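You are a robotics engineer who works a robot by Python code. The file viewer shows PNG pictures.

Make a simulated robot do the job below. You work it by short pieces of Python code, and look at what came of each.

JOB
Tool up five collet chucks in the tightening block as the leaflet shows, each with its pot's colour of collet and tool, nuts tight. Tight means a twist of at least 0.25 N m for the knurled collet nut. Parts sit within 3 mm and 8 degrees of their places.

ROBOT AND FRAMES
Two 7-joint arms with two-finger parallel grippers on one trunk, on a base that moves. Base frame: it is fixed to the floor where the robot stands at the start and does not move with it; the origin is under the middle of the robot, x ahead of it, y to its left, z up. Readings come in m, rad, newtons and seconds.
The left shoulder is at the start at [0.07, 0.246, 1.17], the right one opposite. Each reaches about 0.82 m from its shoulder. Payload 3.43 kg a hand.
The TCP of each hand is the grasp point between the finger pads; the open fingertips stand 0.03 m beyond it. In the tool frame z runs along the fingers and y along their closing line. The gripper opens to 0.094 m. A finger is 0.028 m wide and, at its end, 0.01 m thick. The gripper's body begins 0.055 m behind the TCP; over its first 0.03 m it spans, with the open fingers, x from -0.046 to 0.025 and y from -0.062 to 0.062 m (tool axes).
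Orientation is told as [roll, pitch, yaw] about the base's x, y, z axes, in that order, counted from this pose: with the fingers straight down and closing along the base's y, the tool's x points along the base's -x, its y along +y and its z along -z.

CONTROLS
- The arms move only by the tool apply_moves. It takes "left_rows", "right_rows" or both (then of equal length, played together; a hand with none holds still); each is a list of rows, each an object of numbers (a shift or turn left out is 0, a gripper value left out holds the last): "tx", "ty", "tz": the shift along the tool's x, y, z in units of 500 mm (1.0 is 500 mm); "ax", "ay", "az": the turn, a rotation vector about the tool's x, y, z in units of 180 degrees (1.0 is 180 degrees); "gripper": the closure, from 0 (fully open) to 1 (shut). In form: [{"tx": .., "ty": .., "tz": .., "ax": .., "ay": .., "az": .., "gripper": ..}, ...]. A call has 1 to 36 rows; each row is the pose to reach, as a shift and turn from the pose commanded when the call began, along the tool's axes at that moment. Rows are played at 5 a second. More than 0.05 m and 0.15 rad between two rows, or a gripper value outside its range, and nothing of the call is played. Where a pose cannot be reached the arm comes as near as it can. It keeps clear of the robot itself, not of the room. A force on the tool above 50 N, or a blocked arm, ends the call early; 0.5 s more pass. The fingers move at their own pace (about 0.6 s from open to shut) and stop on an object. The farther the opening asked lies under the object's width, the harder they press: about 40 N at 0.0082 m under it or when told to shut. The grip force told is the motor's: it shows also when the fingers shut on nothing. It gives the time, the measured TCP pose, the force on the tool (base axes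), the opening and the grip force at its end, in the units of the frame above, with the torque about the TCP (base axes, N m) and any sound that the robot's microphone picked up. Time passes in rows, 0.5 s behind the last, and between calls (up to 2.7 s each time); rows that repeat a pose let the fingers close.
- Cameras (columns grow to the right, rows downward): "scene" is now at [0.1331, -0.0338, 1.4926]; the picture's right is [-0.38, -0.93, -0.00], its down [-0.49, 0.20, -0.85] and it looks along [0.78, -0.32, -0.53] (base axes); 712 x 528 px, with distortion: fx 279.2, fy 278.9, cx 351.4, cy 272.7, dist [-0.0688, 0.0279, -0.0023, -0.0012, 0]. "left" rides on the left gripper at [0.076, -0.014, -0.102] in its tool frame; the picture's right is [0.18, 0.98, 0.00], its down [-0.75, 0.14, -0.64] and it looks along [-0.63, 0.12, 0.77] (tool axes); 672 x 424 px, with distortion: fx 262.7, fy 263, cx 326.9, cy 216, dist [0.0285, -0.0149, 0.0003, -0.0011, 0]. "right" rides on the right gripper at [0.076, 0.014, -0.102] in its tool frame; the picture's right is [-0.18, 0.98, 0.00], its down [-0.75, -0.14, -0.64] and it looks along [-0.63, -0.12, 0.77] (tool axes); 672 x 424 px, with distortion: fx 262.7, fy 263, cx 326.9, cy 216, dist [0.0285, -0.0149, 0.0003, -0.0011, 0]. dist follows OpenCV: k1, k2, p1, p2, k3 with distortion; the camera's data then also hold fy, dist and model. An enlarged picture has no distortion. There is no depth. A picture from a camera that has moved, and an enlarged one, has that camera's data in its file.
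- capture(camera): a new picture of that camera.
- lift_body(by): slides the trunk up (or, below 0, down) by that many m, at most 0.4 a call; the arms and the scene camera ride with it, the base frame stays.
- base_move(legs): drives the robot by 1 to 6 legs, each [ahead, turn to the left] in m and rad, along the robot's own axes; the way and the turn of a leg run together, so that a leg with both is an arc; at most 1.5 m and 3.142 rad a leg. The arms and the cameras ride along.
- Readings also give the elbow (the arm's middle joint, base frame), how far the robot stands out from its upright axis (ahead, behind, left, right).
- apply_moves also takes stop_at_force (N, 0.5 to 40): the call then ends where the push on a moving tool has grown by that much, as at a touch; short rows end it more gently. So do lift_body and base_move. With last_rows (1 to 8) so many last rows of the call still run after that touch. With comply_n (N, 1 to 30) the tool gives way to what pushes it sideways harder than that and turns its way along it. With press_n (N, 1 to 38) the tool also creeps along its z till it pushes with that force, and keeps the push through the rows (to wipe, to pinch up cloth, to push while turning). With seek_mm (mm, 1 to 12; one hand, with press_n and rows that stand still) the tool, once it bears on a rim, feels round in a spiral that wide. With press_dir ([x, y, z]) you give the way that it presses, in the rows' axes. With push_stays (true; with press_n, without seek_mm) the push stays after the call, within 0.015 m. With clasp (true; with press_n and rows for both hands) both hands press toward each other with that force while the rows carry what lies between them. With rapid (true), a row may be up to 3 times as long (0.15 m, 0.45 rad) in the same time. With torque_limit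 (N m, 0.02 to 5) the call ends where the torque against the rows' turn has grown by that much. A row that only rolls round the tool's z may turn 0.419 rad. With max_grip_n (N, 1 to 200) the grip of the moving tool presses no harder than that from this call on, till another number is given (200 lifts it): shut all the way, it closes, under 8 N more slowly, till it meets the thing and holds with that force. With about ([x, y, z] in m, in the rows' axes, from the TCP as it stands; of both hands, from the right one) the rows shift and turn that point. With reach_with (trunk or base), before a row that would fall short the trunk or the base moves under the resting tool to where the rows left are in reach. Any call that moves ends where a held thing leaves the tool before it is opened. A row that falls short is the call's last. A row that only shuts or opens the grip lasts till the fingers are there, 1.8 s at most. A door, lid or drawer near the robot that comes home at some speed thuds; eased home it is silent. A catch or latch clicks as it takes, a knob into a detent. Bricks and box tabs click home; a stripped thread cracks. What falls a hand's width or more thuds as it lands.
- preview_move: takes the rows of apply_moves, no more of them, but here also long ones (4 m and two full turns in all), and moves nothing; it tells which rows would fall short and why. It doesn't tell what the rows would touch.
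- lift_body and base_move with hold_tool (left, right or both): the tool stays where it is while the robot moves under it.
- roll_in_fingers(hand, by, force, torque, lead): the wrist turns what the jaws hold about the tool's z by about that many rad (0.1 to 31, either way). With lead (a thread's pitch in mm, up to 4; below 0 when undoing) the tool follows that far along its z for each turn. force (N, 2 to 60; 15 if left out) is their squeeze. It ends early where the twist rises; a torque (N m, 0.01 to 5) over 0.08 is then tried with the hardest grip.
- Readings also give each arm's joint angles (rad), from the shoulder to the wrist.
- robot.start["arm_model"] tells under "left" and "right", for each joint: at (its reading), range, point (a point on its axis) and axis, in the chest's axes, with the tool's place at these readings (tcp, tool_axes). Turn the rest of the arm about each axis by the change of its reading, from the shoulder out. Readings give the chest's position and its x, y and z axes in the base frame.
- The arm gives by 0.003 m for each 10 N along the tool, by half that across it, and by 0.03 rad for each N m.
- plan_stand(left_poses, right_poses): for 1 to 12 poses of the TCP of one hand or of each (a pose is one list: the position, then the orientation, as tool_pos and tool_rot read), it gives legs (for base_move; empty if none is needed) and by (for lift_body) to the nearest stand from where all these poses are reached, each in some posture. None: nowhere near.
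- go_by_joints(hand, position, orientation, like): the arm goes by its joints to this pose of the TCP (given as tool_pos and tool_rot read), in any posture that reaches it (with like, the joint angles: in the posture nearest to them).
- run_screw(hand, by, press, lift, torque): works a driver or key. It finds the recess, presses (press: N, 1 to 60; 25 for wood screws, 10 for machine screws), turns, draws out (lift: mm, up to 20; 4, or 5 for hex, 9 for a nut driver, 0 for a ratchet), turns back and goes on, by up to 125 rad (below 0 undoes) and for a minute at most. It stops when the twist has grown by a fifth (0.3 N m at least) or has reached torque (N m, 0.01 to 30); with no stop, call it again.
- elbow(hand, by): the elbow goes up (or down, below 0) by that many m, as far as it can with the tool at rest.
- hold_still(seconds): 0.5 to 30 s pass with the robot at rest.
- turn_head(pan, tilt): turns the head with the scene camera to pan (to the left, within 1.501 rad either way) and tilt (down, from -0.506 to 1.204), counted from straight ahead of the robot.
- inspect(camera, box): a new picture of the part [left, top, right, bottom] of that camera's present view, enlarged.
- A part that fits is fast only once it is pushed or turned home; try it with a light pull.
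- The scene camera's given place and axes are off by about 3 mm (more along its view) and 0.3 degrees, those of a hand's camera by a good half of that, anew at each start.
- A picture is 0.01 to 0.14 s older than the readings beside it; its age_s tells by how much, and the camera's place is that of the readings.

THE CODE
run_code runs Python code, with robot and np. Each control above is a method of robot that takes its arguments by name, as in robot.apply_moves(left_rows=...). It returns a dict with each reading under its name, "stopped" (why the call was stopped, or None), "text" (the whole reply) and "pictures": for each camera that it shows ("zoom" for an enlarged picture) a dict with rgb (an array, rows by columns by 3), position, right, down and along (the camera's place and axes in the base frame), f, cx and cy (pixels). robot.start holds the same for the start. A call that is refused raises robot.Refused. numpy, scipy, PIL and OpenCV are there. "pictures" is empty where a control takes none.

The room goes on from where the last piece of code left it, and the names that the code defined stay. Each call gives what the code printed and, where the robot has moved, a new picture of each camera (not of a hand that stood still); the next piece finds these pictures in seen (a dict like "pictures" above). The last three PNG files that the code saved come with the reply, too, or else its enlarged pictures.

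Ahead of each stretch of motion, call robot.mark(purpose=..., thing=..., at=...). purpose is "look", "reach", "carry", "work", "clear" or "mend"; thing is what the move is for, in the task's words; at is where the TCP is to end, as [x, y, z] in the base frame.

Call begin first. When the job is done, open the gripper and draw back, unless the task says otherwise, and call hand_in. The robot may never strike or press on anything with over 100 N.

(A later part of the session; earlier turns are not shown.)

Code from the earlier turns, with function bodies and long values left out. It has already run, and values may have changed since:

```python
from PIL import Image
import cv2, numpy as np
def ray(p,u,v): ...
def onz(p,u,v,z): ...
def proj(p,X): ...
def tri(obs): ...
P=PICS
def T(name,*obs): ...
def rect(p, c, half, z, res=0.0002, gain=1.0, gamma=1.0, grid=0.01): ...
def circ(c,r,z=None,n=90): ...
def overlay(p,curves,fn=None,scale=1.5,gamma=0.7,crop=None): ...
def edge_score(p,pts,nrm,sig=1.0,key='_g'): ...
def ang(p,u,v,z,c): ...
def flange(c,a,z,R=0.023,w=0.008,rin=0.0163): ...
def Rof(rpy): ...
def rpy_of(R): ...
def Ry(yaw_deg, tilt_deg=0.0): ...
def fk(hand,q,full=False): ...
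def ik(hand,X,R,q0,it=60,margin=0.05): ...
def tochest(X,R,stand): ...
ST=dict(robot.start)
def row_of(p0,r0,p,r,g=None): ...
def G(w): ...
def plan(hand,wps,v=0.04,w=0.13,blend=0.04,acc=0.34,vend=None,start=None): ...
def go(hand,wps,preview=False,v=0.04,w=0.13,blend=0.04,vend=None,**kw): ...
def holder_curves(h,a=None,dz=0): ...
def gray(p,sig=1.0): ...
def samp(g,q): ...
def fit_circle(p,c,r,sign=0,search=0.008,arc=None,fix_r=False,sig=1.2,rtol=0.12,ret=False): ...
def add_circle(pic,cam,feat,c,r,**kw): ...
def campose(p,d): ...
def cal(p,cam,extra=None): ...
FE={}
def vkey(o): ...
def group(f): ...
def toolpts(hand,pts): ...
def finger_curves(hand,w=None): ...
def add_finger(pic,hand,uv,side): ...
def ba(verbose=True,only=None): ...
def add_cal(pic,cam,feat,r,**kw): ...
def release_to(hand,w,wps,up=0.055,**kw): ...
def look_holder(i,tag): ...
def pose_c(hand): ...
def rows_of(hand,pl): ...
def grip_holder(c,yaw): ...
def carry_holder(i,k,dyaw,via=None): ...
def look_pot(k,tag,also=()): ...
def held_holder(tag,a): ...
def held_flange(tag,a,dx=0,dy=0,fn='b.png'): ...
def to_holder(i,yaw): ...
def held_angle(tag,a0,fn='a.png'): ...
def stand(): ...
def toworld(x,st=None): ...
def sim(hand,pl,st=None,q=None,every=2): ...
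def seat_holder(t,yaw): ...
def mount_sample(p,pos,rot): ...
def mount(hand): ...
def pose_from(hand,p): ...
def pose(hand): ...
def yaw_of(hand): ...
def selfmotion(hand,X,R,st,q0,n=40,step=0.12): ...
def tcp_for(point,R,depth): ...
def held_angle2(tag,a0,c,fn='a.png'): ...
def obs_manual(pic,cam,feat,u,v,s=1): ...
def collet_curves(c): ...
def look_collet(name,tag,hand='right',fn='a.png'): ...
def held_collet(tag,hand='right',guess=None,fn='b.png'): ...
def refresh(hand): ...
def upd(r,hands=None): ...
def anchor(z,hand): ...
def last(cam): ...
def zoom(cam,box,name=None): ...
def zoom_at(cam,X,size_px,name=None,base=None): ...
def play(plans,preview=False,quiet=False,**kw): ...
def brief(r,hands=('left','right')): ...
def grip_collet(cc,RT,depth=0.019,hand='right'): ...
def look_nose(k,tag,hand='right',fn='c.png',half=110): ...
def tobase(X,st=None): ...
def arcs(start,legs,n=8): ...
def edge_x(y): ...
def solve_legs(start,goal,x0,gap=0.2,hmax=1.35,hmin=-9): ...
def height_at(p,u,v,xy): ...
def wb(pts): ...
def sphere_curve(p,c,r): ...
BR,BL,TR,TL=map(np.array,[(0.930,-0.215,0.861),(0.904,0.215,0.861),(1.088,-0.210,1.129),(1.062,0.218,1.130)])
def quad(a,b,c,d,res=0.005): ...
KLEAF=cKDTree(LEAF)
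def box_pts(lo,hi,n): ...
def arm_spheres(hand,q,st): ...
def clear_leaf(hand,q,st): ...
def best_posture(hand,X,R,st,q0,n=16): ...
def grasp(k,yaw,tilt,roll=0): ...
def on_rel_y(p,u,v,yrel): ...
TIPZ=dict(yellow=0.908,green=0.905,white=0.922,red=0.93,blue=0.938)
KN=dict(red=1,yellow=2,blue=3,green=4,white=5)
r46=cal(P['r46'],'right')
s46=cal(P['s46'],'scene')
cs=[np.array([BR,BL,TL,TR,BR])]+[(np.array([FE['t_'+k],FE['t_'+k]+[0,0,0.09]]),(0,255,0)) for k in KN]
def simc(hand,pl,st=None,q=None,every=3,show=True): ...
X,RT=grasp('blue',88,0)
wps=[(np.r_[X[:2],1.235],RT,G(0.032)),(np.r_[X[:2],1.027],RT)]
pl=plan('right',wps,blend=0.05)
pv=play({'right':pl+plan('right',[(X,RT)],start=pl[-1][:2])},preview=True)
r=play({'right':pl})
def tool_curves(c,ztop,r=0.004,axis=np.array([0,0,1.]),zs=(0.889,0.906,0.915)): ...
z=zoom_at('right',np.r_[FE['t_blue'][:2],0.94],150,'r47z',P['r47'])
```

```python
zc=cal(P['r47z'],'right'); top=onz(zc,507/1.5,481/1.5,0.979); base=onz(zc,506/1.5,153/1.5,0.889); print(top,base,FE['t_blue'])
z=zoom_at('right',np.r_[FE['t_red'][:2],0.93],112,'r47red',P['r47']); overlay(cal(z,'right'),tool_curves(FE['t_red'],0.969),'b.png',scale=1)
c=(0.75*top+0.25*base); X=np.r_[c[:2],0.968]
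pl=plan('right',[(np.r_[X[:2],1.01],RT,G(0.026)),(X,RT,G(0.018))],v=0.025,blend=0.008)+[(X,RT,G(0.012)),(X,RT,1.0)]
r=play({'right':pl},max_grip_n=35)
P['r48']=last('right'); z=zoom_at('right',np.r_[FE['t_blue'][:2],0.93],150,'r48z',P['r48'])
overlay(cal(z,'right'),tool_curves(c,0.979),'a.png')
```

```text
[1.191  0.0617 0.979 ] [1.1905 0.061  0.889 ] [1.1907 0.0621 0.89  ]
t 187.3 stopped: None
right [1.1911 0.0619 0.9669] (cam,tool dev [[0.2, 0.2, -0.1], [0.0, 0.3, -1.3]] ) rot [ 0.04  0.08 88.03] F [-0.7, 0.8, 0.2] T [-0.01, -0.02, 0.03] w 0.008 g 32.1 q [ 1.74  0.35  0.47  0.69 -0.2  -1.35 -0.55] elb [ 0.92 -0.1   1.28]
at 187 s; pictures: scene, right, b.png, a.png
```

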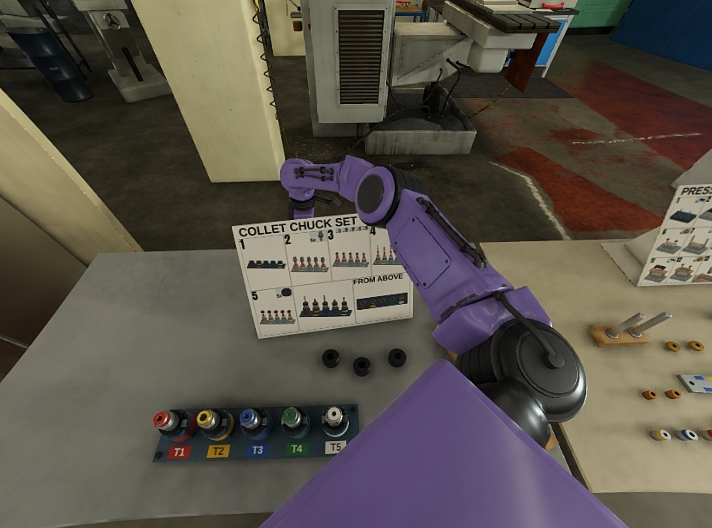

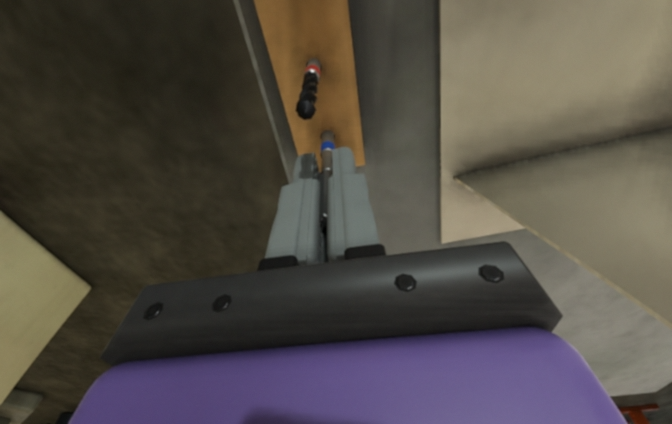

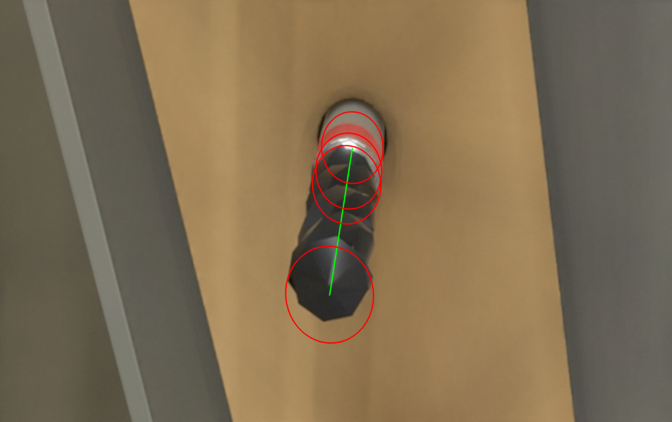

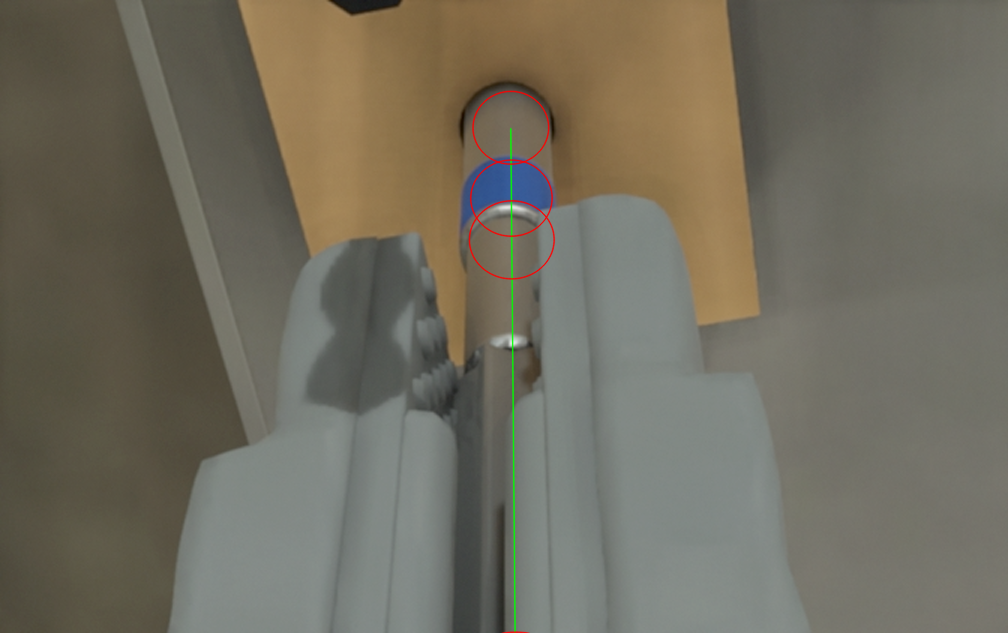

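```python
p,R=pose('right')
def carry_tool_wps(p,L,k,yaw,zpre):
    t=FE['N%d'%KN[k]]; zc_=1.128+0.03+L; R=pose('right')[1]; R=Ry(yaw_of('right'))
    return [(np.r_[p[:2],zc_-0.09],R),([1.13,p[1]+0.005,zc_],R),([1.0,0.7*p[1]+0.3*t[1],zc_+0.005],R),(np.r_[t[:2],zpre+0.04],Ry(yaw)),(np.r_[t[:2],zpre],Ry(yaw))]
def tool_clear(pl,L):
    return min(KLEAF.query(np.array([X+R[:,2]*l for l in np.linspace(0.03,L,5)]))[0].min() for X,R,g in pl)
pl=plan('right',carry_tool_wps(p,0.105,'blue',88,1.098),blend=0.04)
q=simc('right',pl,every=3); print('tool clear',tool_clear(pl,0.105))
full=pl+plan('right',[(pl[-1][0]-[0,0,0.06],pl[-1][1])],start=pl[-1][:2])
pv=play({'right':full},preview=True)
```

```text
0 [1.191 0.062 0.974] err 0.0001 q [ 1.76  0.35  0.47  0.69 -0.19 -1.37 -0.55] elbow [ 0.921 -0.103  1.277] clear 0.045
3 [1.191 0.062 1.067] err 0.0001 q [ 1.95  0.38  0.47  0.76 -0.15 -1.53 -0.47] elbow [ 0.915 -0.116  1.328] clear 0.056
6 [1.182 0.063 1.182] err 0.0001 q [ 2.12  0.36  0.49  0.72 -0.04 -1.81 -0.35] elbow [ 0.9   -0.12   1.373] clear 0.082
9 [1.105 0.073 1.263] err 0.0001 q [ 2.44  0.39  0.48  1.08 -0.01 -1.84 -0.15] elbow [ 0.859 -0.156  1.445] clear 0.103
12 [0.992 0.1   1.262] err 0.0000 q [ 2.69  0.38  0.51  1.52 -0.03 -1.66  0.02] elbow [ 0.814 -0.183  1.488] clear 0.112
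15 [0.887 0.128 1.22 ] err 0.0000 q [ 2.79  0.3   0.59  1.84 -0.07 -1.42  0.16] elbow [ 0.783 -0.177  1.507] clear 0.159
18 [0.783 0.156 1.176] err 0.0000 q [ 2.81  0.15  0.74  2.01 -0.06 -1.19  0.29] elbow [ 0.751 -0.142  1.519] clear 0.225
21 [0.693 0.18  1.125] err 0.0000 q [ 2.8  -0.06  0.9   2.06 -0.05 -0.98  0.41] elbow [ 0.715 -0.088  1.516] clear 0.275
23 [0.692 0.18  1.098] err 0.0001 q [ 2.76 -0.11  0.88  2.07 -0.09 -0.89  0.4 ] elbow [ 0.715 -0.071  1.509] clear 0.262
min clear 0.045
tool clear 0.030968934132043033
29 rows; every row is in reach
at 187 s; pictures: scene
```

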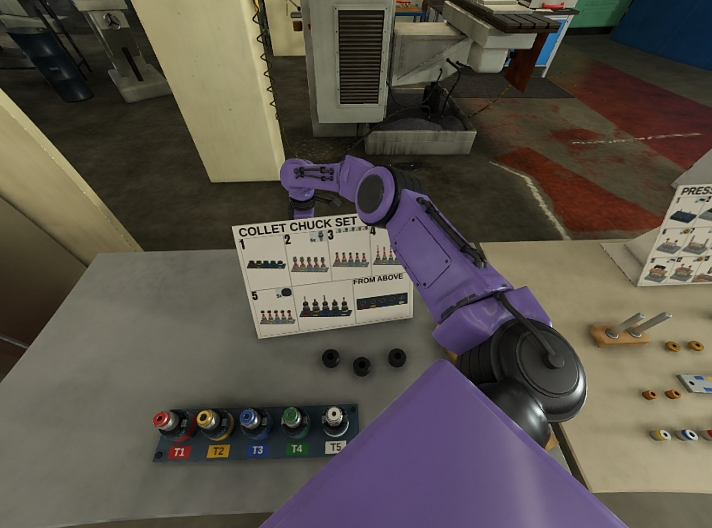

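```python
HELD_AX=(R.T@(np.r_[base[:2],0.889]-p),R.T@(np.r_[top[:2],0.979]-p)); print(HELD_AX)
robot.mark(purpose='carry',thing='blue tool',at=list(np.r_[FE['N3'][:2],1.045]))
r=play({'right':pl})
ZCT=0.9759
for i in range(1,6): FE['S%d'%i]=np.r_[FE['N%d'%i][:2],ZCT]
P['r49']=last('right'); z=zoom_at('right',FE['S3']+[0,0,0.02],112,'r49z',P['r49']); zc=cal(z,'right')
p,R=pose('right')
overlay(zc,[circ(FE['S3'],0.0112),circ(FE['S3'],0.0055)]+[(circ(p+R[:,2]*l,0.0045),(0,255,0)) for l in (0.052,0.061,0.10)],'a.png')
P['s49']=last('scene'); z=zoom_at('scene',FE['S3']+[0,0,0.02],70,'s49z',P['s49'])
overlay(cal(z,'scene'),[circ(FE['S3'],0.0112),circ(FE['S3'],0.0055)]+[(circ(p+R[:,2]*l,0.0045),(0,255,0)) for l in (0.052,0.061,0.10)],'b.png')
```

```text
(array([0.0008, 0.0005, 0.0779]), array([ 0.0002,  0.0001, -0.0121]))
t 192.6 stopped: None
right [0.6924 0.1801 1.0987] (cam,tool dev [[-0.5, 0.3, -0.2], [0.6, -0.3, 0.3]] ) rot [ 0.11  0.15 88.03] F [0.0, -0.2, 0.6] T [-0.02, 0.02, 0.0] w 0.008 g 31.9 q [ 2.71 -0.07  0.9   2.07 -0.17 -0.92  0.48] elb [ 0.73 -0.07  1.51]
at 193 s; pictures: scene, right, a.png, b.png
```

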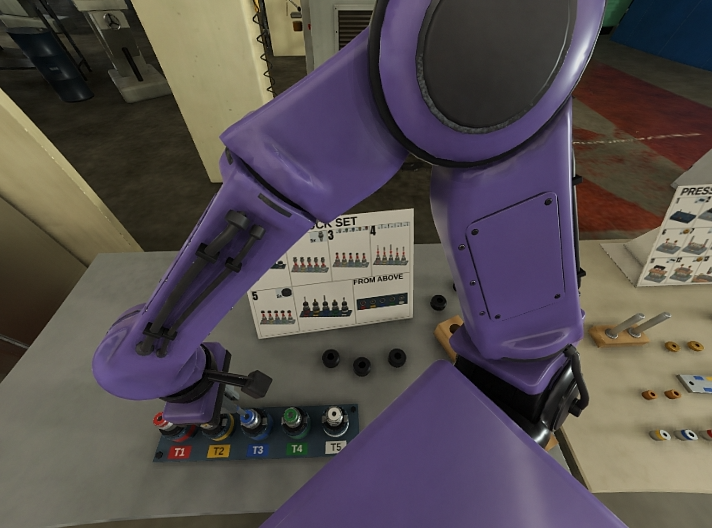

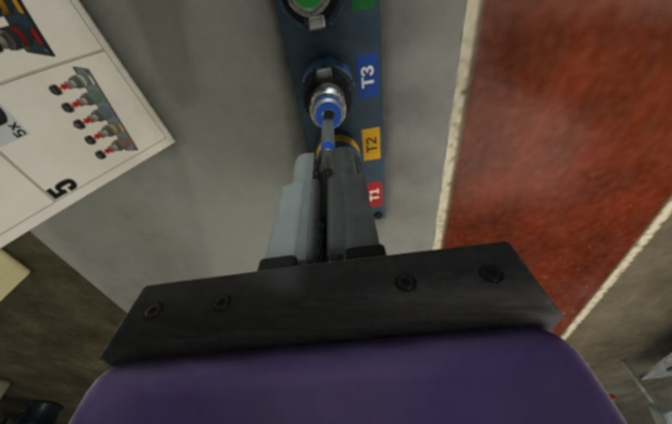

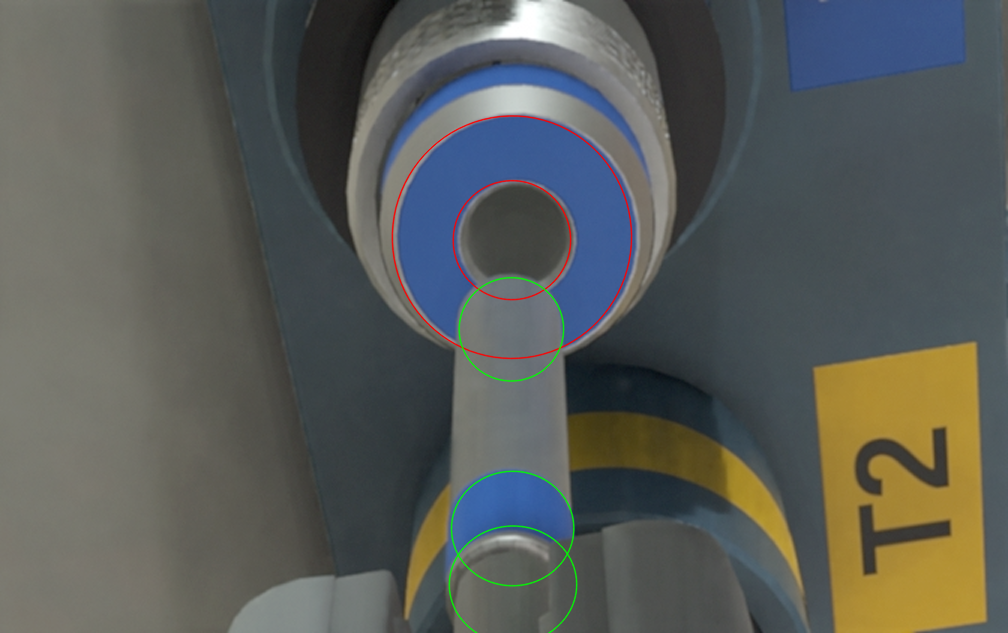

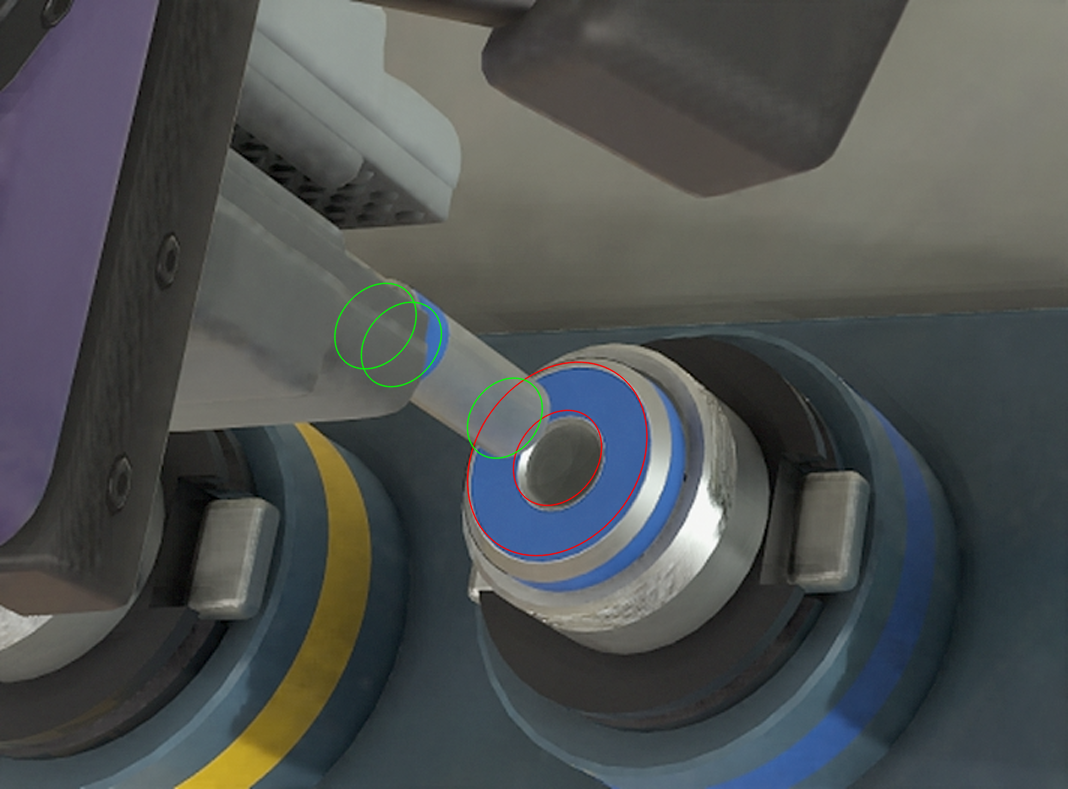

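```python
def look_seat(k,tag,fn=None,half=140):
    f='S%d'%k; y=yaw_of('right'); zc=cal(P[tag],'right')
    cc,rr,s=fit_circle(zc,FE[f],0.0112,search=0.002,arc=(y+180-half,y+180+half),rtol=0.05)
    if fn: overlay(zc,[circ(cc,rr)],fn,scale=1)
    print(f,cc,'d',np.round((cc-FE[f])[:2]*1000,2),round(rr*1000,2),round(s,2)); return cc
cc=look_seat(3,'r49z')
RT=Ry(88); tip=np.array([0.0001,-0.0001,0.101]); xy=cc[:2]-(RT@tip)[:2]
r=go('right',[(np.r_[xy,1.088],RT),(np.r_[xy,1.034],RT)],v=0.008,blend=0.004,stop_at_force=5)
P['r50']=last('right'); z=zoom_at('right',FE['S3']+[0,0,0.005],112,'r50z',P['r50'])
z=zoom_at('scene',FE['S3']+[0,0,0.01],70,'s50z')
```

```text
S3 [0.6916 0.1801 0.9759] d [-0.46  0.04] 11.15 1.89
t 194.6 stopped: stopped in row 6 (right hand): the force on the tool changed by as much as was asked; the commanded pose now lies on the row's line, as far along as the tool got
right [0.6913 0.1806 1.0763] (cam,tool dev [[0.5, -0.5, -0.4], [-0.5, 0.5, 0.4]] ) rot [ 0.13  0.16 88.08] F [1.1, -0.5, -1.0] T [-0.03, -0.04, 0.0] w 0.008 g 32.1 q [ 2.68 -0.12  0.88  2.08 -0.2  -0.85  0.47] elb [ 0.73 -0.06  1.5 ]
at 195 s; pictures: scene, right, 362_zoom.png, 364_zoom.png
```

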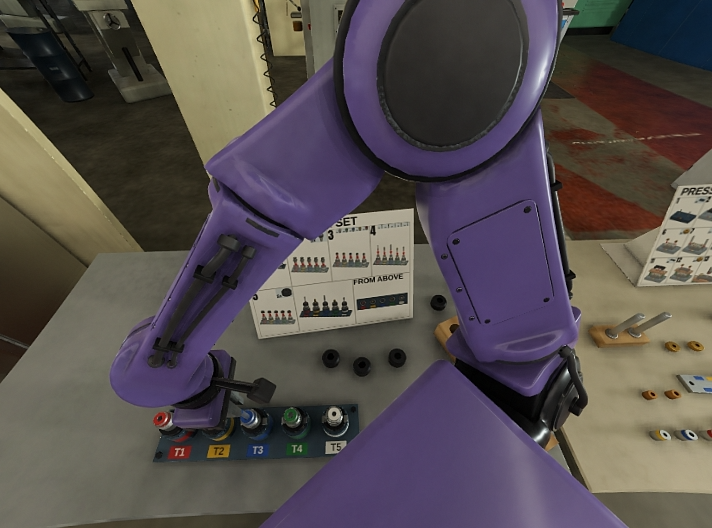

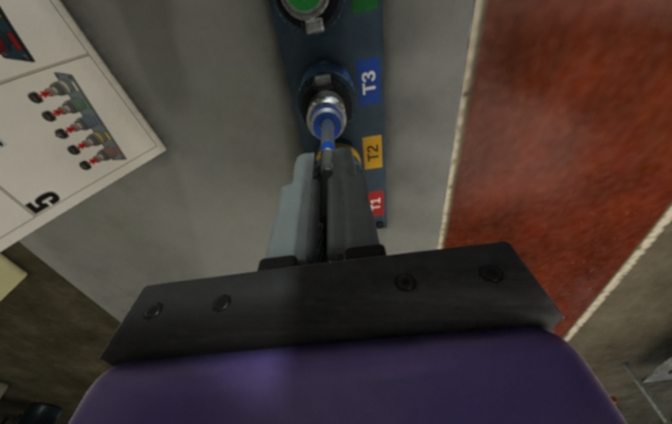

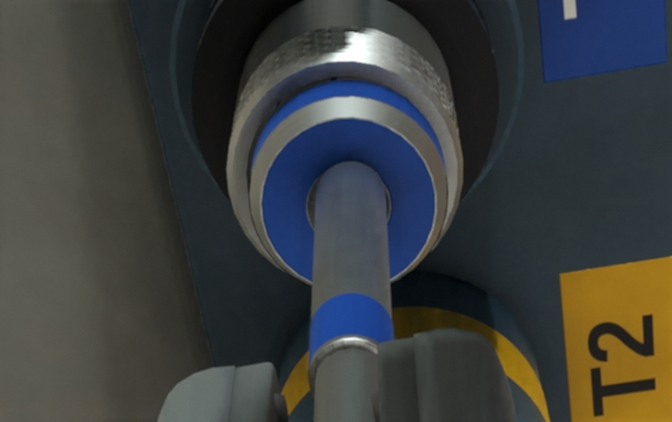

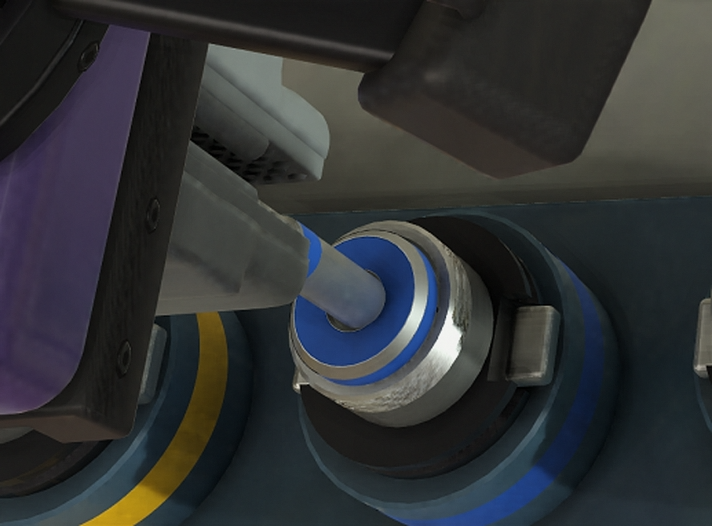

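```python
zc=cal(P['r50z'],'right'); y=yaw_of('right')
cc=look_seat(3,'r50z')
ct,rt_,s=fit_circle(zc,cc+[0,-0.001,0],0.0045,search=0.001,arc=(y+180-85,y+180+85),fix_r=True); print('tip',ct,(ct-cc)*1000,s)
overlay(zc,[circ(cc,0.0112),circ(cc,0.0055),(circ(ct,0.0045),(0,255,0))],'a.png',scale=3,crop=(240,100,460,300))
zs=cal(P['s50z'],'scene'); cs_,rs,s=fit_circle(zs,FE['S3'],0.0112,search=0.002,rtol=0.05); print(cs_,rs)
overlay(zs,[circ(cs_,0.0112),circ(cs_,0.0055),(circ(cs_+ct-cc,0.0045),(0,255,0))],'b.png',scale=4,crop=(270,220,450,380))
p,R=pose('right'); print(R.T@(ct-p))
```

```text
S3 [0.6918 0.1809 0.9759] d [-0.3   0.87] 11.16 2.02
tip [0.6912 0.1796 0.9759] [-0.604  -1.2897  0.    ] 1.6232652211965393
[0.6913 0.1792 0.9759] 0.011218115415842625
[ 0.0007 -0.0002  0.1004]
at 195 s; pictures: a.png, b.png
```

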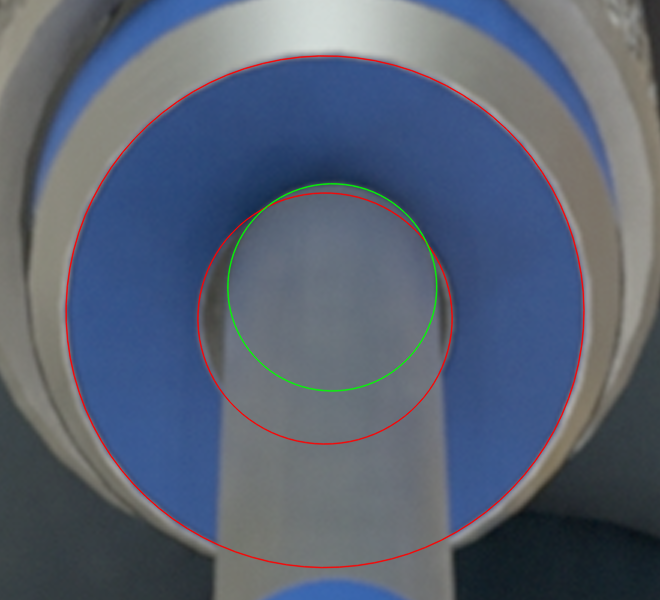

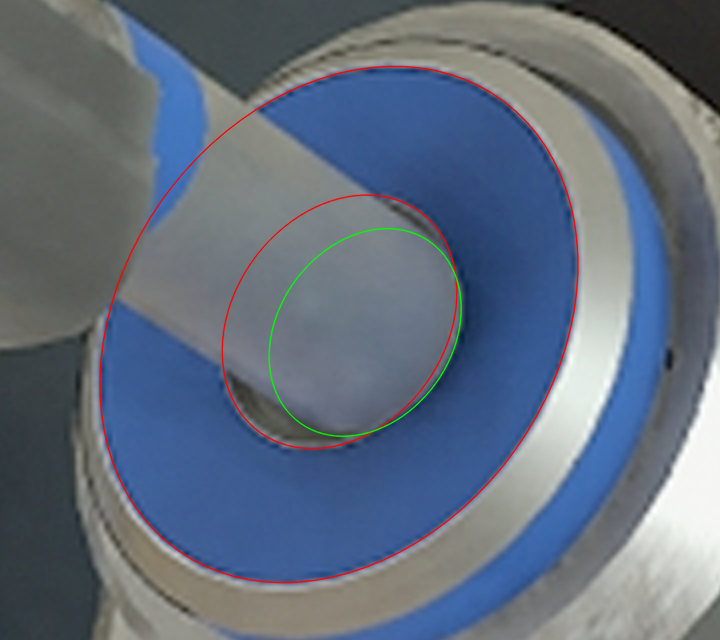

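```python
p,R=pose('right'); d=np.array([0.00025,0.0012,0]); RT=pose_c('right')[1]
pl=[(p+d*0.6+[0,0,0.0015],RT,1.0),(p+d+[0,0,0.0015],RT,1.0),(p+d+[0,0,0.0005],RT,1.0)]+[(p+d-[0,0,s],RT,1.0) for s in list(np.arange(0.002,0.008,0.002))+list(np.arange(0.009,0.043,0.004))]
r=play({'right':pl},stop_at_force=5)
P['r51']=last('right'); z=zoom_at('right',FE['S3']+[0,0,0.005],112,'r51z',P['r51'])
z=zoom_at('scene',FE['S3']+[0,0,0.01],70,'s51z')
```

```text
t 198.2 stopped: stopped in row 15 (right hand): the force on the tool changed by as much as was asked; the commanded pose now lies on the row's line, as far along as the tool got
right [0.6907 0.1811 1.043 ] (cam,tool dev [[0.4, 0.1, 0.4], [-0.4, -0.1, -0.4]] ) rot [ 0.13  0.09 88.06] F [0.3, 0.1, 0.7] T [0.03, -0.01, 0.02] w 0.008 g 32.5 q [ 2.63 -0.19  0.84  2.07 -0.25 -0.74  0.45] elb [ 0.73 -0.04  1.49]
at 198 s; pictures: scene, right, 368_zoom.png, 370_zoom.png
```

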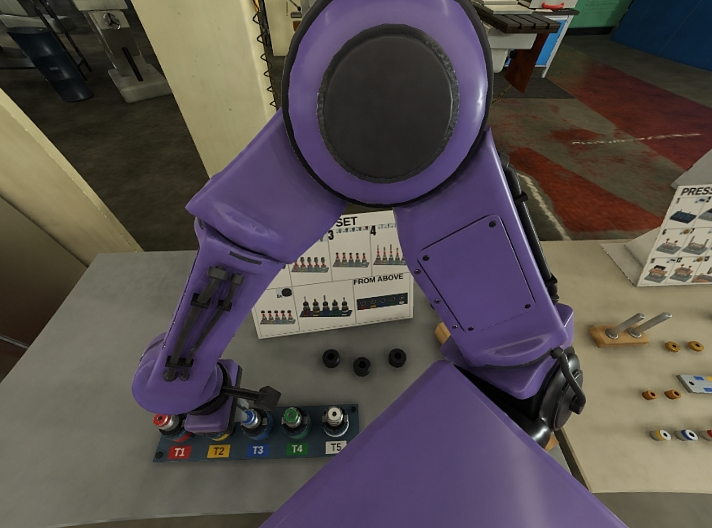

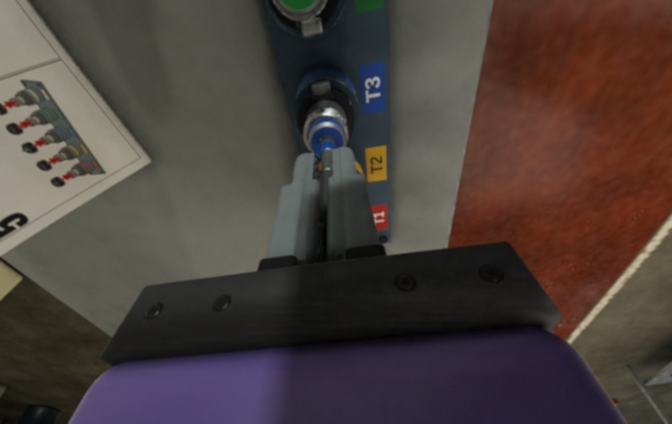

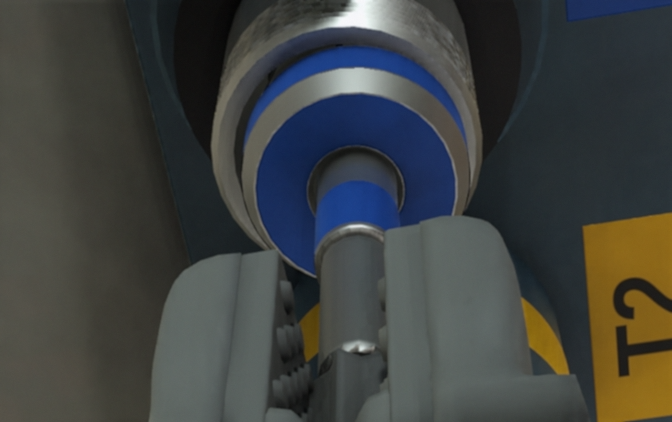

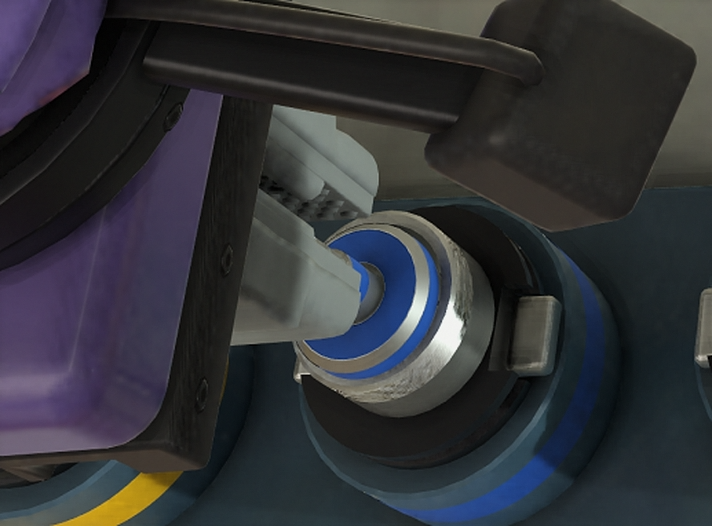

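```python
TOPZ=dict(yellow=0.9415,green=0.937,white=0.956,red=0.9694,blue=0.979); ZB=0.8665
def to_tool(k,up,yaw=88,pre=None,w=0.034):
    X=np.r_[FE['t_'+k][:2]+[0,-0.0008],TIPZ[k]+0.03]; RT=Ry(yaw); p,_=pose('right')
    pre=TOPZ[k]+0.045 if pre is None else pre
    pl=release_to('right',w,[([0.99,0.6*X[1]+0.4*p[1],1.2],RT),(np.r_[X[:2],1.2],RT),(np.r_[X[:2],pre],RT)],up=up,blend=0.05)
    full=pl+plan('right',[(X,RT)],start=pl[-1][:2])
    q=simc('right',full,every=5)
    pv=play({'right':full},preview=True); assert 'every row is in reach' in pv['text']
    robot.mark(purpose='reach',thing=k+' tool',at=list(X))
    r=play({'right':pl}); print('clear',clear_leaf('right',np.array(ST['right_joint angles']),stand()))
    tag='rt'+k; P[tag]=last('right'); z=zoom_at('right',np.r_[FE['t_'+k][:2],0.93],130,tag+'z',P[tag])
    overlay(cal(z,'right'),tool_curves(X,TOPZ[k],r=RS[k]),'a.png')
    return X,RT
RS=dict(blue=0.0045,red=0.004,yellow=0.006,green=0.005,white=0.0035)
X,RT=to_tool('red',0.085)
z=zoom_at('scene',FE['S3']+[0,0,0.02],80,'s52z'); Image.fromarray(z['rgb']).save('b.png')
```

```text
0 [0.691 0.181 1.043] err 0.0000 q [ 2.63 -0.19  0.85  2.07 -0.25 -0.74  0.45] elbow [ 0.728 -0.037  1.486] clear 0.235
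5 [0.749 0.162 1.142] err 0.0000 q [ 2.75  0.1   0.82  2.06 -0.15 -1.08  0.39] elbow [ 0.755 -0.121  1.512] clear 0.237
10 [0.927 0.103 1.185] err 0.0000 q [ 2.71  0.41  0.54  1.85 -0.22 -1.37  0.11] elbow [ 0.814 -0.192  1.487] clear 0.108
15 [1.109 0.044 1.2  ] err 0.0000 q [ 2.45  0.51  0.46  1.28 -0.19 -1.64 -0.21] elbow [ 0.871 -0.19   1.433] clear 0.041
20 [1.19  0.017 1.074] err 0.0000 q [ 2.06  0.52  0.48  0.95 -0.27 -1.48 -0.47] elbow [ 0.917 -0.159  1.348] clear 0.051
25 [1.19  0.017 0.987] err 0.0000 q [ 1.88  0.5   0.48  0.91 -0.33 -1.31 -0.55] elbow [ 0.927 -0.148  1.306] clear 0.059
27 [1.19  0.017 0.96 ] err 0.0001 q [ 1.82  0.49  0.49  0.87 -0.33 -1.26 -0.57] elbow [ 0.929 -0.142  1.289] clear 0.039
min clear 0.039
28 rows; every row is in reach
t 203.5 stopped: None
right [1.1891 0.0174 1.0131] (cam,tool dev [[0.3, 0.9, -0.2], [-0.4, -0.9, -0.1]] ) rot [-0.03 -0.02 88.09] F [0.3, 0.0, 0.1] T [0.0, 0.01, 0.0] w 0.034 g 0.0 q [ 1.96  0.51  0.45  0.95 -0.3  -1.34 -0.53] elb [ 0.92 -0.15  1.32]
clear 0.052587969313011365
at 204 s; pictures: scene, right, a.png, b.png
```

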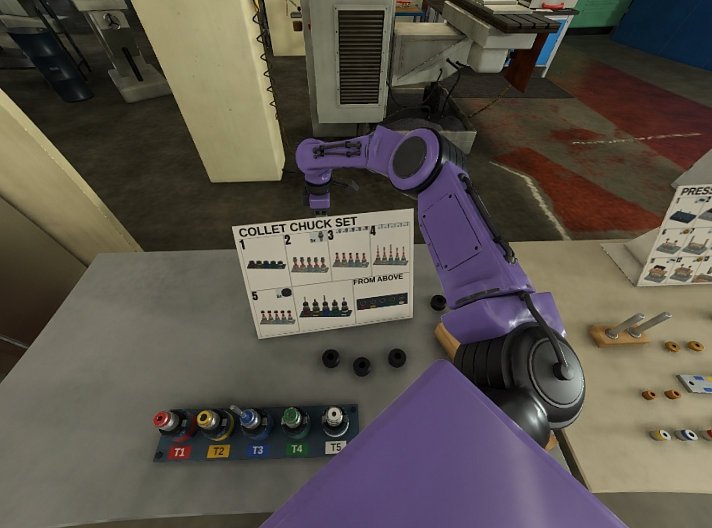

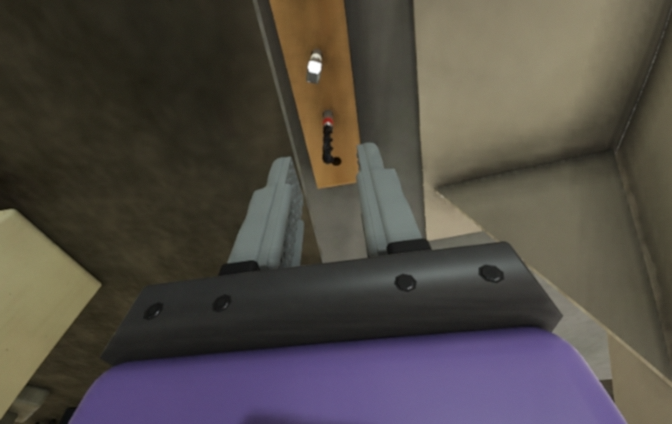

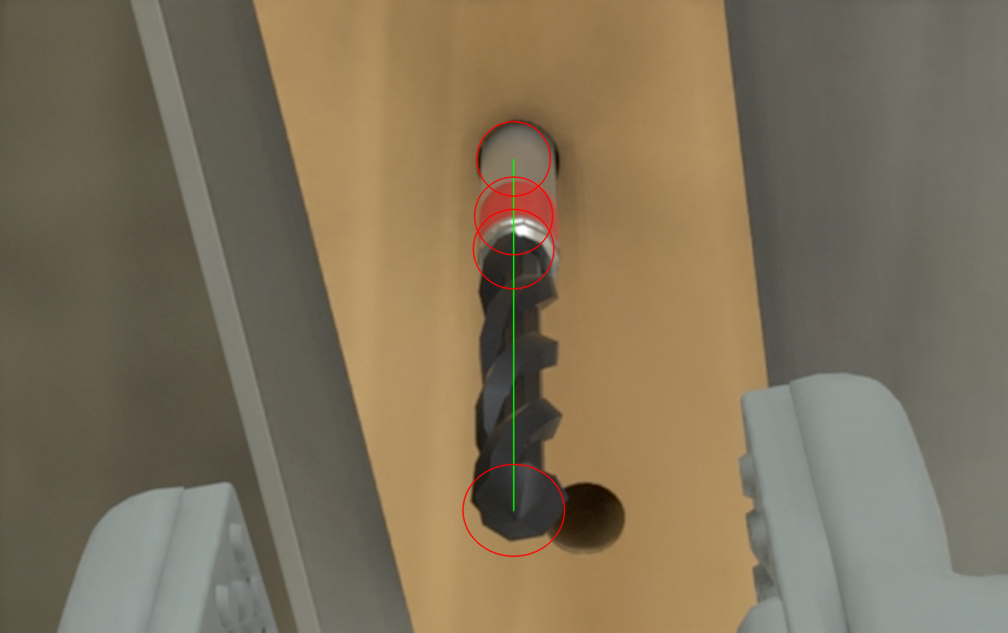

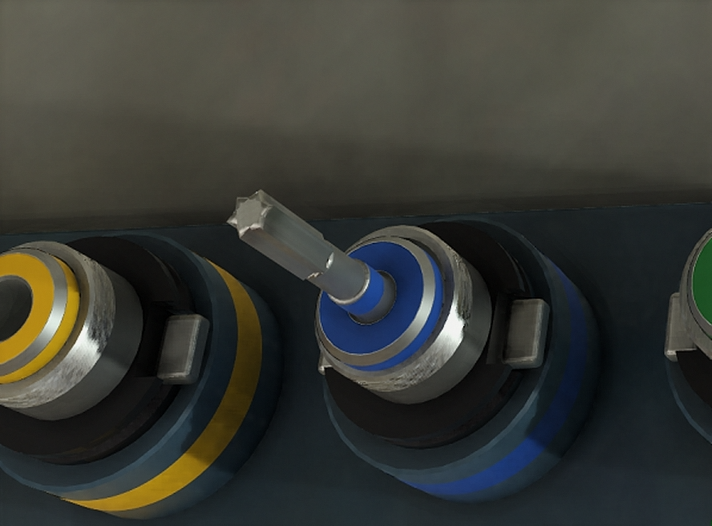

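```python
def grip_tool(k,c,ztcp,RT,d):
    X=np.r_[c[:2],ztcp]; p,_=pose('right')
    pl=plan('right',[(np.r_[X[:2],p[2]-0.015],RT,G(d+0.02)),(X,RT,G(d+0.011))],v=0.025,blend=0.008)+[(X,RT,G(d+0.005)),(X,RT,1.0)]
    r=play({'right':pl},max_grip_n=35); p,R=pose('right')
    assert r['right_grasp_force']>20 and d-0.004<r['right_width']<d+0.003
    return p[2]-ZB
def carry_tool(k,L,yaw,gap=0.006,go_=True):
    p,R=pose('right'); wps=carry_tool_wps(p,L+0.004,k,yaw,ZCT+L+gap)
    wps[-2]=(np.r_[wps[-2][0][:2],max(wps[-2][0][2]+0.02,1.055+L+0.02)],wps[-2][1])
    pl=plan('right',wps,blend=0.04,vend=0.15)
    q=simc('right',pl,every=6); print('tool clear',tool_clear(pl,L))
    pv=play({'right':pl+plan('right',[(pl[-1][0]-[0,0,0.045],pl[-1][1])],start=pl[-1][:2])},preview=True); assert 'every row is in reach' in pv['text']
    robot.mark(purpose='carry',thing=k+' tool',at=list(np.r_[FE['N%d'%KN[k]][:2],ZCT+L-0.033]))
    return play({'right':pl})
def measure_tip(k,L,tag,rs=None,half=80):
    n_=KN[k]; rs=RS[k] if rs is None else rs; P[tag]=last('right'); z=zoom_at('right',FE['S%d'%n_]+[0,0,0.005],112,tag+'z',P[tag]); zc=cal(z,'right')
    cc=look_seat(n_,tag+'z'); p,R=pose('right'); y=yaw_of('right'); t0=p+R[:,2]*L
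    ct,rt_,s=fit_circle(zc,t0,rs,search=0.0015,arc=(y+180-half,y+180+half),fix_r=True); print('tip',ct,'tip-seat mm',np.round((ct-cc)*1000,2),'tool frame',np.round(R.T@(ct-p)*1000,2),round(s,2))
    u,v=proj(zc,cc)[0]; crop=(u-120,v-100,u+120,v+140)
    side=R[:,1]*rs; up=np.array([0,0,0.035])
    overlay(zc,[circ(cc,0.0112),(circ(ct,rs),(0,255,0)),(np.array([ct+side,ct+side+up]),(0,255,0)),(np.array([ct-side,ct-side+up]),(0,255,0))],'a.png',scale=3,crop=crop)
    zs=cal(zoom_at('scene',FE['S%d'%n_]+[0,0,0.005],70,tag+'s'),'scene'); cs_,rs2,s=fit_circle(zs,FE['S%d'%n_],0.0112,search=0.002,rtol=0.05); u,v=proj(zs,cs_)[0]
    overlay(zs,[circ(cs_,0.0112),(circ(cs_+ct-cc,rs),(0,255,0))],'b.png',scale=4,crop=(u-100,v-90,u+80,v+80))
    return cc,ct
zc=cal(P['rtredz'],'right'); base=onz(zc,518/1.5,159/1.5,0.889); top=onz(zc,520/1.5,503/1.5,0.967); print(base,top)
RS['red']=0.00425
L=grip_tool('red',(base+top)/2,0.953,RT,0.008); print(L)
r=carry_tool('red',L,88)
cc,ct=measure_tip('red',L,'r53')
```

```text
[1.1891 0.0174 0.889 ] [1.1892 0.0179 0.967 ]
t 205.9 stopped: None
right [1.1892 0.0173 0.9535] (cam,tool dev [[-0.1, -0.3, -1.0], [0.3, -0.1, 1.5]] ) rot [ 0.25  0.11 88.06] F [-1.2, -0.6, 0.9] T [0.01, 0.05, 0.02] w 0.0068 g 35.6 q [ 1.8   0.48  0.46  0.85 -0.3  -1.25 -0.6 ] elb [ 0.93 -0.14  1.29]
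0.08696327216067223
0 [1.189 0.017 0.961] err 0.0001 q [ 1.82  0.47  0.46  0.86 -0.3  -1.27 -0.59] elbow [ 0.928 -0.14   1.291] clear 0.040
6 [1.177 0.018 1.176] err 0.0000 q [ 2.24  0.49  0.45  0.95 -0.14 -1.7  -0.38] elbow [ 0.897 -0.166  1.393] clear 0.073
12 [1.001 0.115 1.251] err 0.0000 q [ 2.63  0.34  0.52  1.46 -0.04 -1.65  0.01] elbow [ 0.822 -0.166  1.48 ] clear 0.098
18 [0.815 0.257 1.197] err 0.0000 q [ 2.59 -0.07  0.76  1.52  0.05 -1.41  0.3 ] elbow [ 0.761 -0.06   1.485] clear 0.208
24 [0.702 0.344 1.097] err 0.0000 q [ 2.31 -0.38  0.92  1.29 -0.14 -1.31  0.57] elbow [0.739 0.035 1.413] clear 0.278
27 [0.702 0.344 1.069] err 0.0000 q [ 2.25 -0.39  0.91  1.3  -0.22 -1.25  0.58] elbow [0.746 0.042 1.399] clear 0.265
min clear 0.040
tool clear 0.0353486765711196
32 rows; every row is in reach
t 212.5 stopped: None
right [0.7032 0.3445 1.0687] (cam,tool dev [[-0.4, -0.3, -0.1], [0.7, 0.4, 0.0]] ) rot [-0.2  -0.11 87.95] F [1.2, -0.8, -0.5] T [-0.03, -0.03, 0.0] w 0.0068 g 35.3 q [ 2.13 -0.32  1.02  1.3  -0.4  -1.33  0.71] elb [0.77 0.04 1.38]
S1 [0.7015 0.3448 0.9759] d [-0.    0.68] 11.2 2.05
tip [0.7037 0.3451 0.9817] tip-seat mm [2.11 0.3  5.81] tool frame [-0.4  -0.11 86.96] 1.66
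at 213 s; pictures: scene, right, a.png, b.png
```

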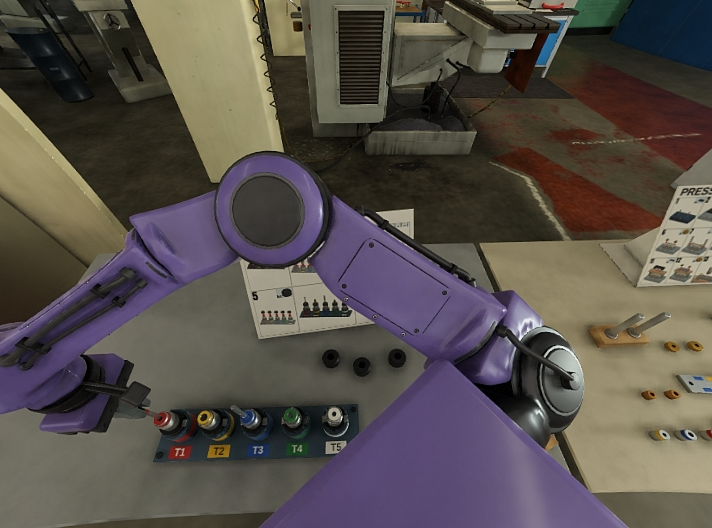

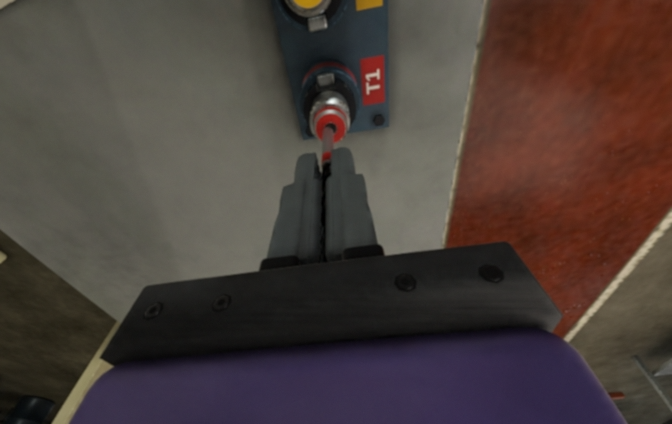

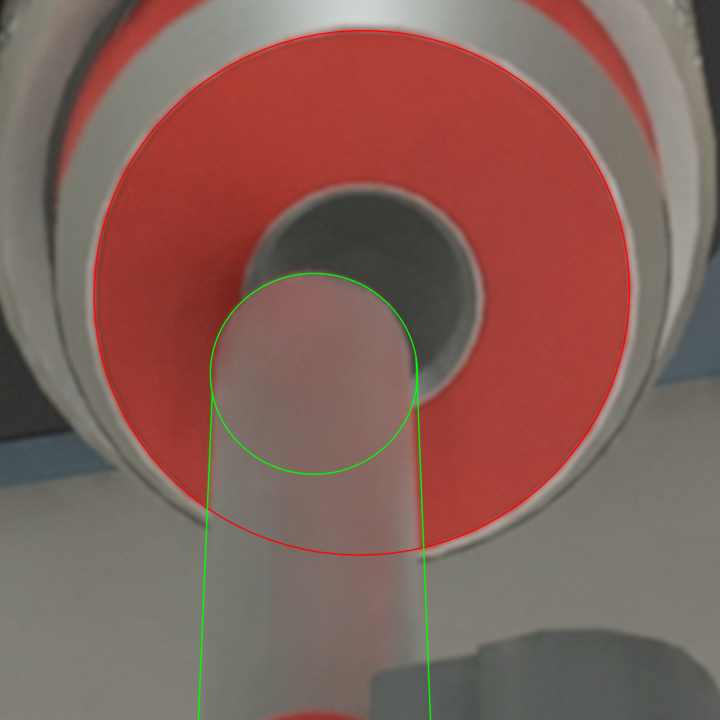

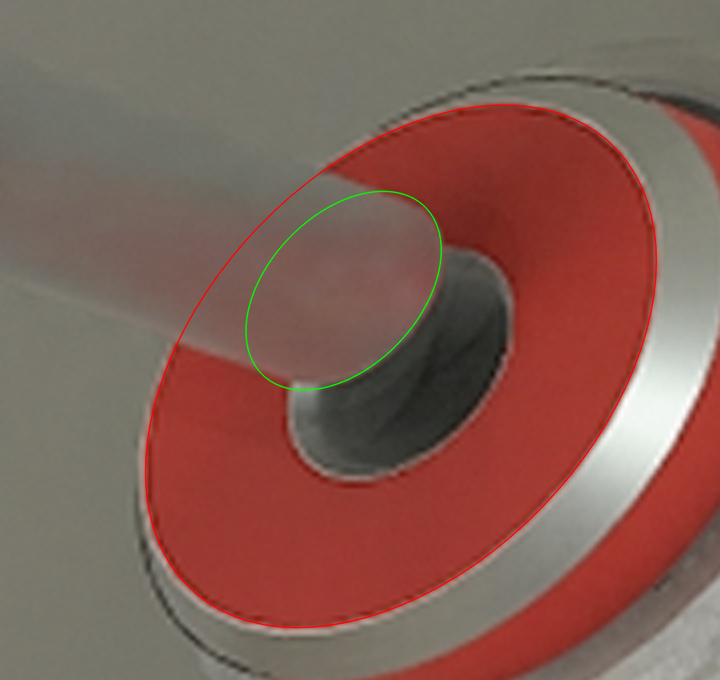

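```python
def insert_tool(cc,ct,extra=(0,0),F=5):
    p,R=pose('right'); RT=pose_c('right')[1]; d=np.r_[(cc-ct)[:2]+np.array(extra),0]; gap=ct[2]-cc[2]
    ss=[0.2*gap,0.45*gap,0.7*gap]; pl=[(p+d*f-[0,0,s],RT,1.0) for f,s in zip((0.6,1,1),ss)]
    pl+=[(p+d-[0,0,s],RT,1.0) for s in list(gap+np.arange(0,0.005,0.002))+list(gap+np.arange(0.007,0.042,0.004))]
    r=play({'right':pl},stop_at_force=F); depth=p[2]-pose('right')[0][2]-gap; print('depth mm',round(depth*1000,1)); return depth
depth=insert_tool(cc,ct)
P['r54']=last('right'); z=zoom_at('right',FE['S1']+[0,0,0.005],112,'r54z',P['r54'])
z=zoom_at('scene',FE['S1']+[0,0,0.01],70,'s54z')
```

```text
t 216.2 stopped: stopped in row 15 (right hand): the force on the tool changed by as much as was asked; the commanded pose now lies on the row's line, as far along as the tool got
right [0.7002 0.3443 1.0289] (cam,tool dev [[-0.3, -0.0, -0.5], [0.3, 0.0, 0.5]] ) rot [-0.23 -0.01 88.  ] F [0.6, 0.1, 0.3] T [0.03, -0.07, -0.01] w 0.0068 g 36.0 q [ 2.03 -0.32  1.02  1.29 -0.53 -1.3   0.74] elb [0.79 0.05 1.36]
depth mm 34.0
at 216 s; pictures: scene, right, 390_zoom.png, 392_zoom.png
```

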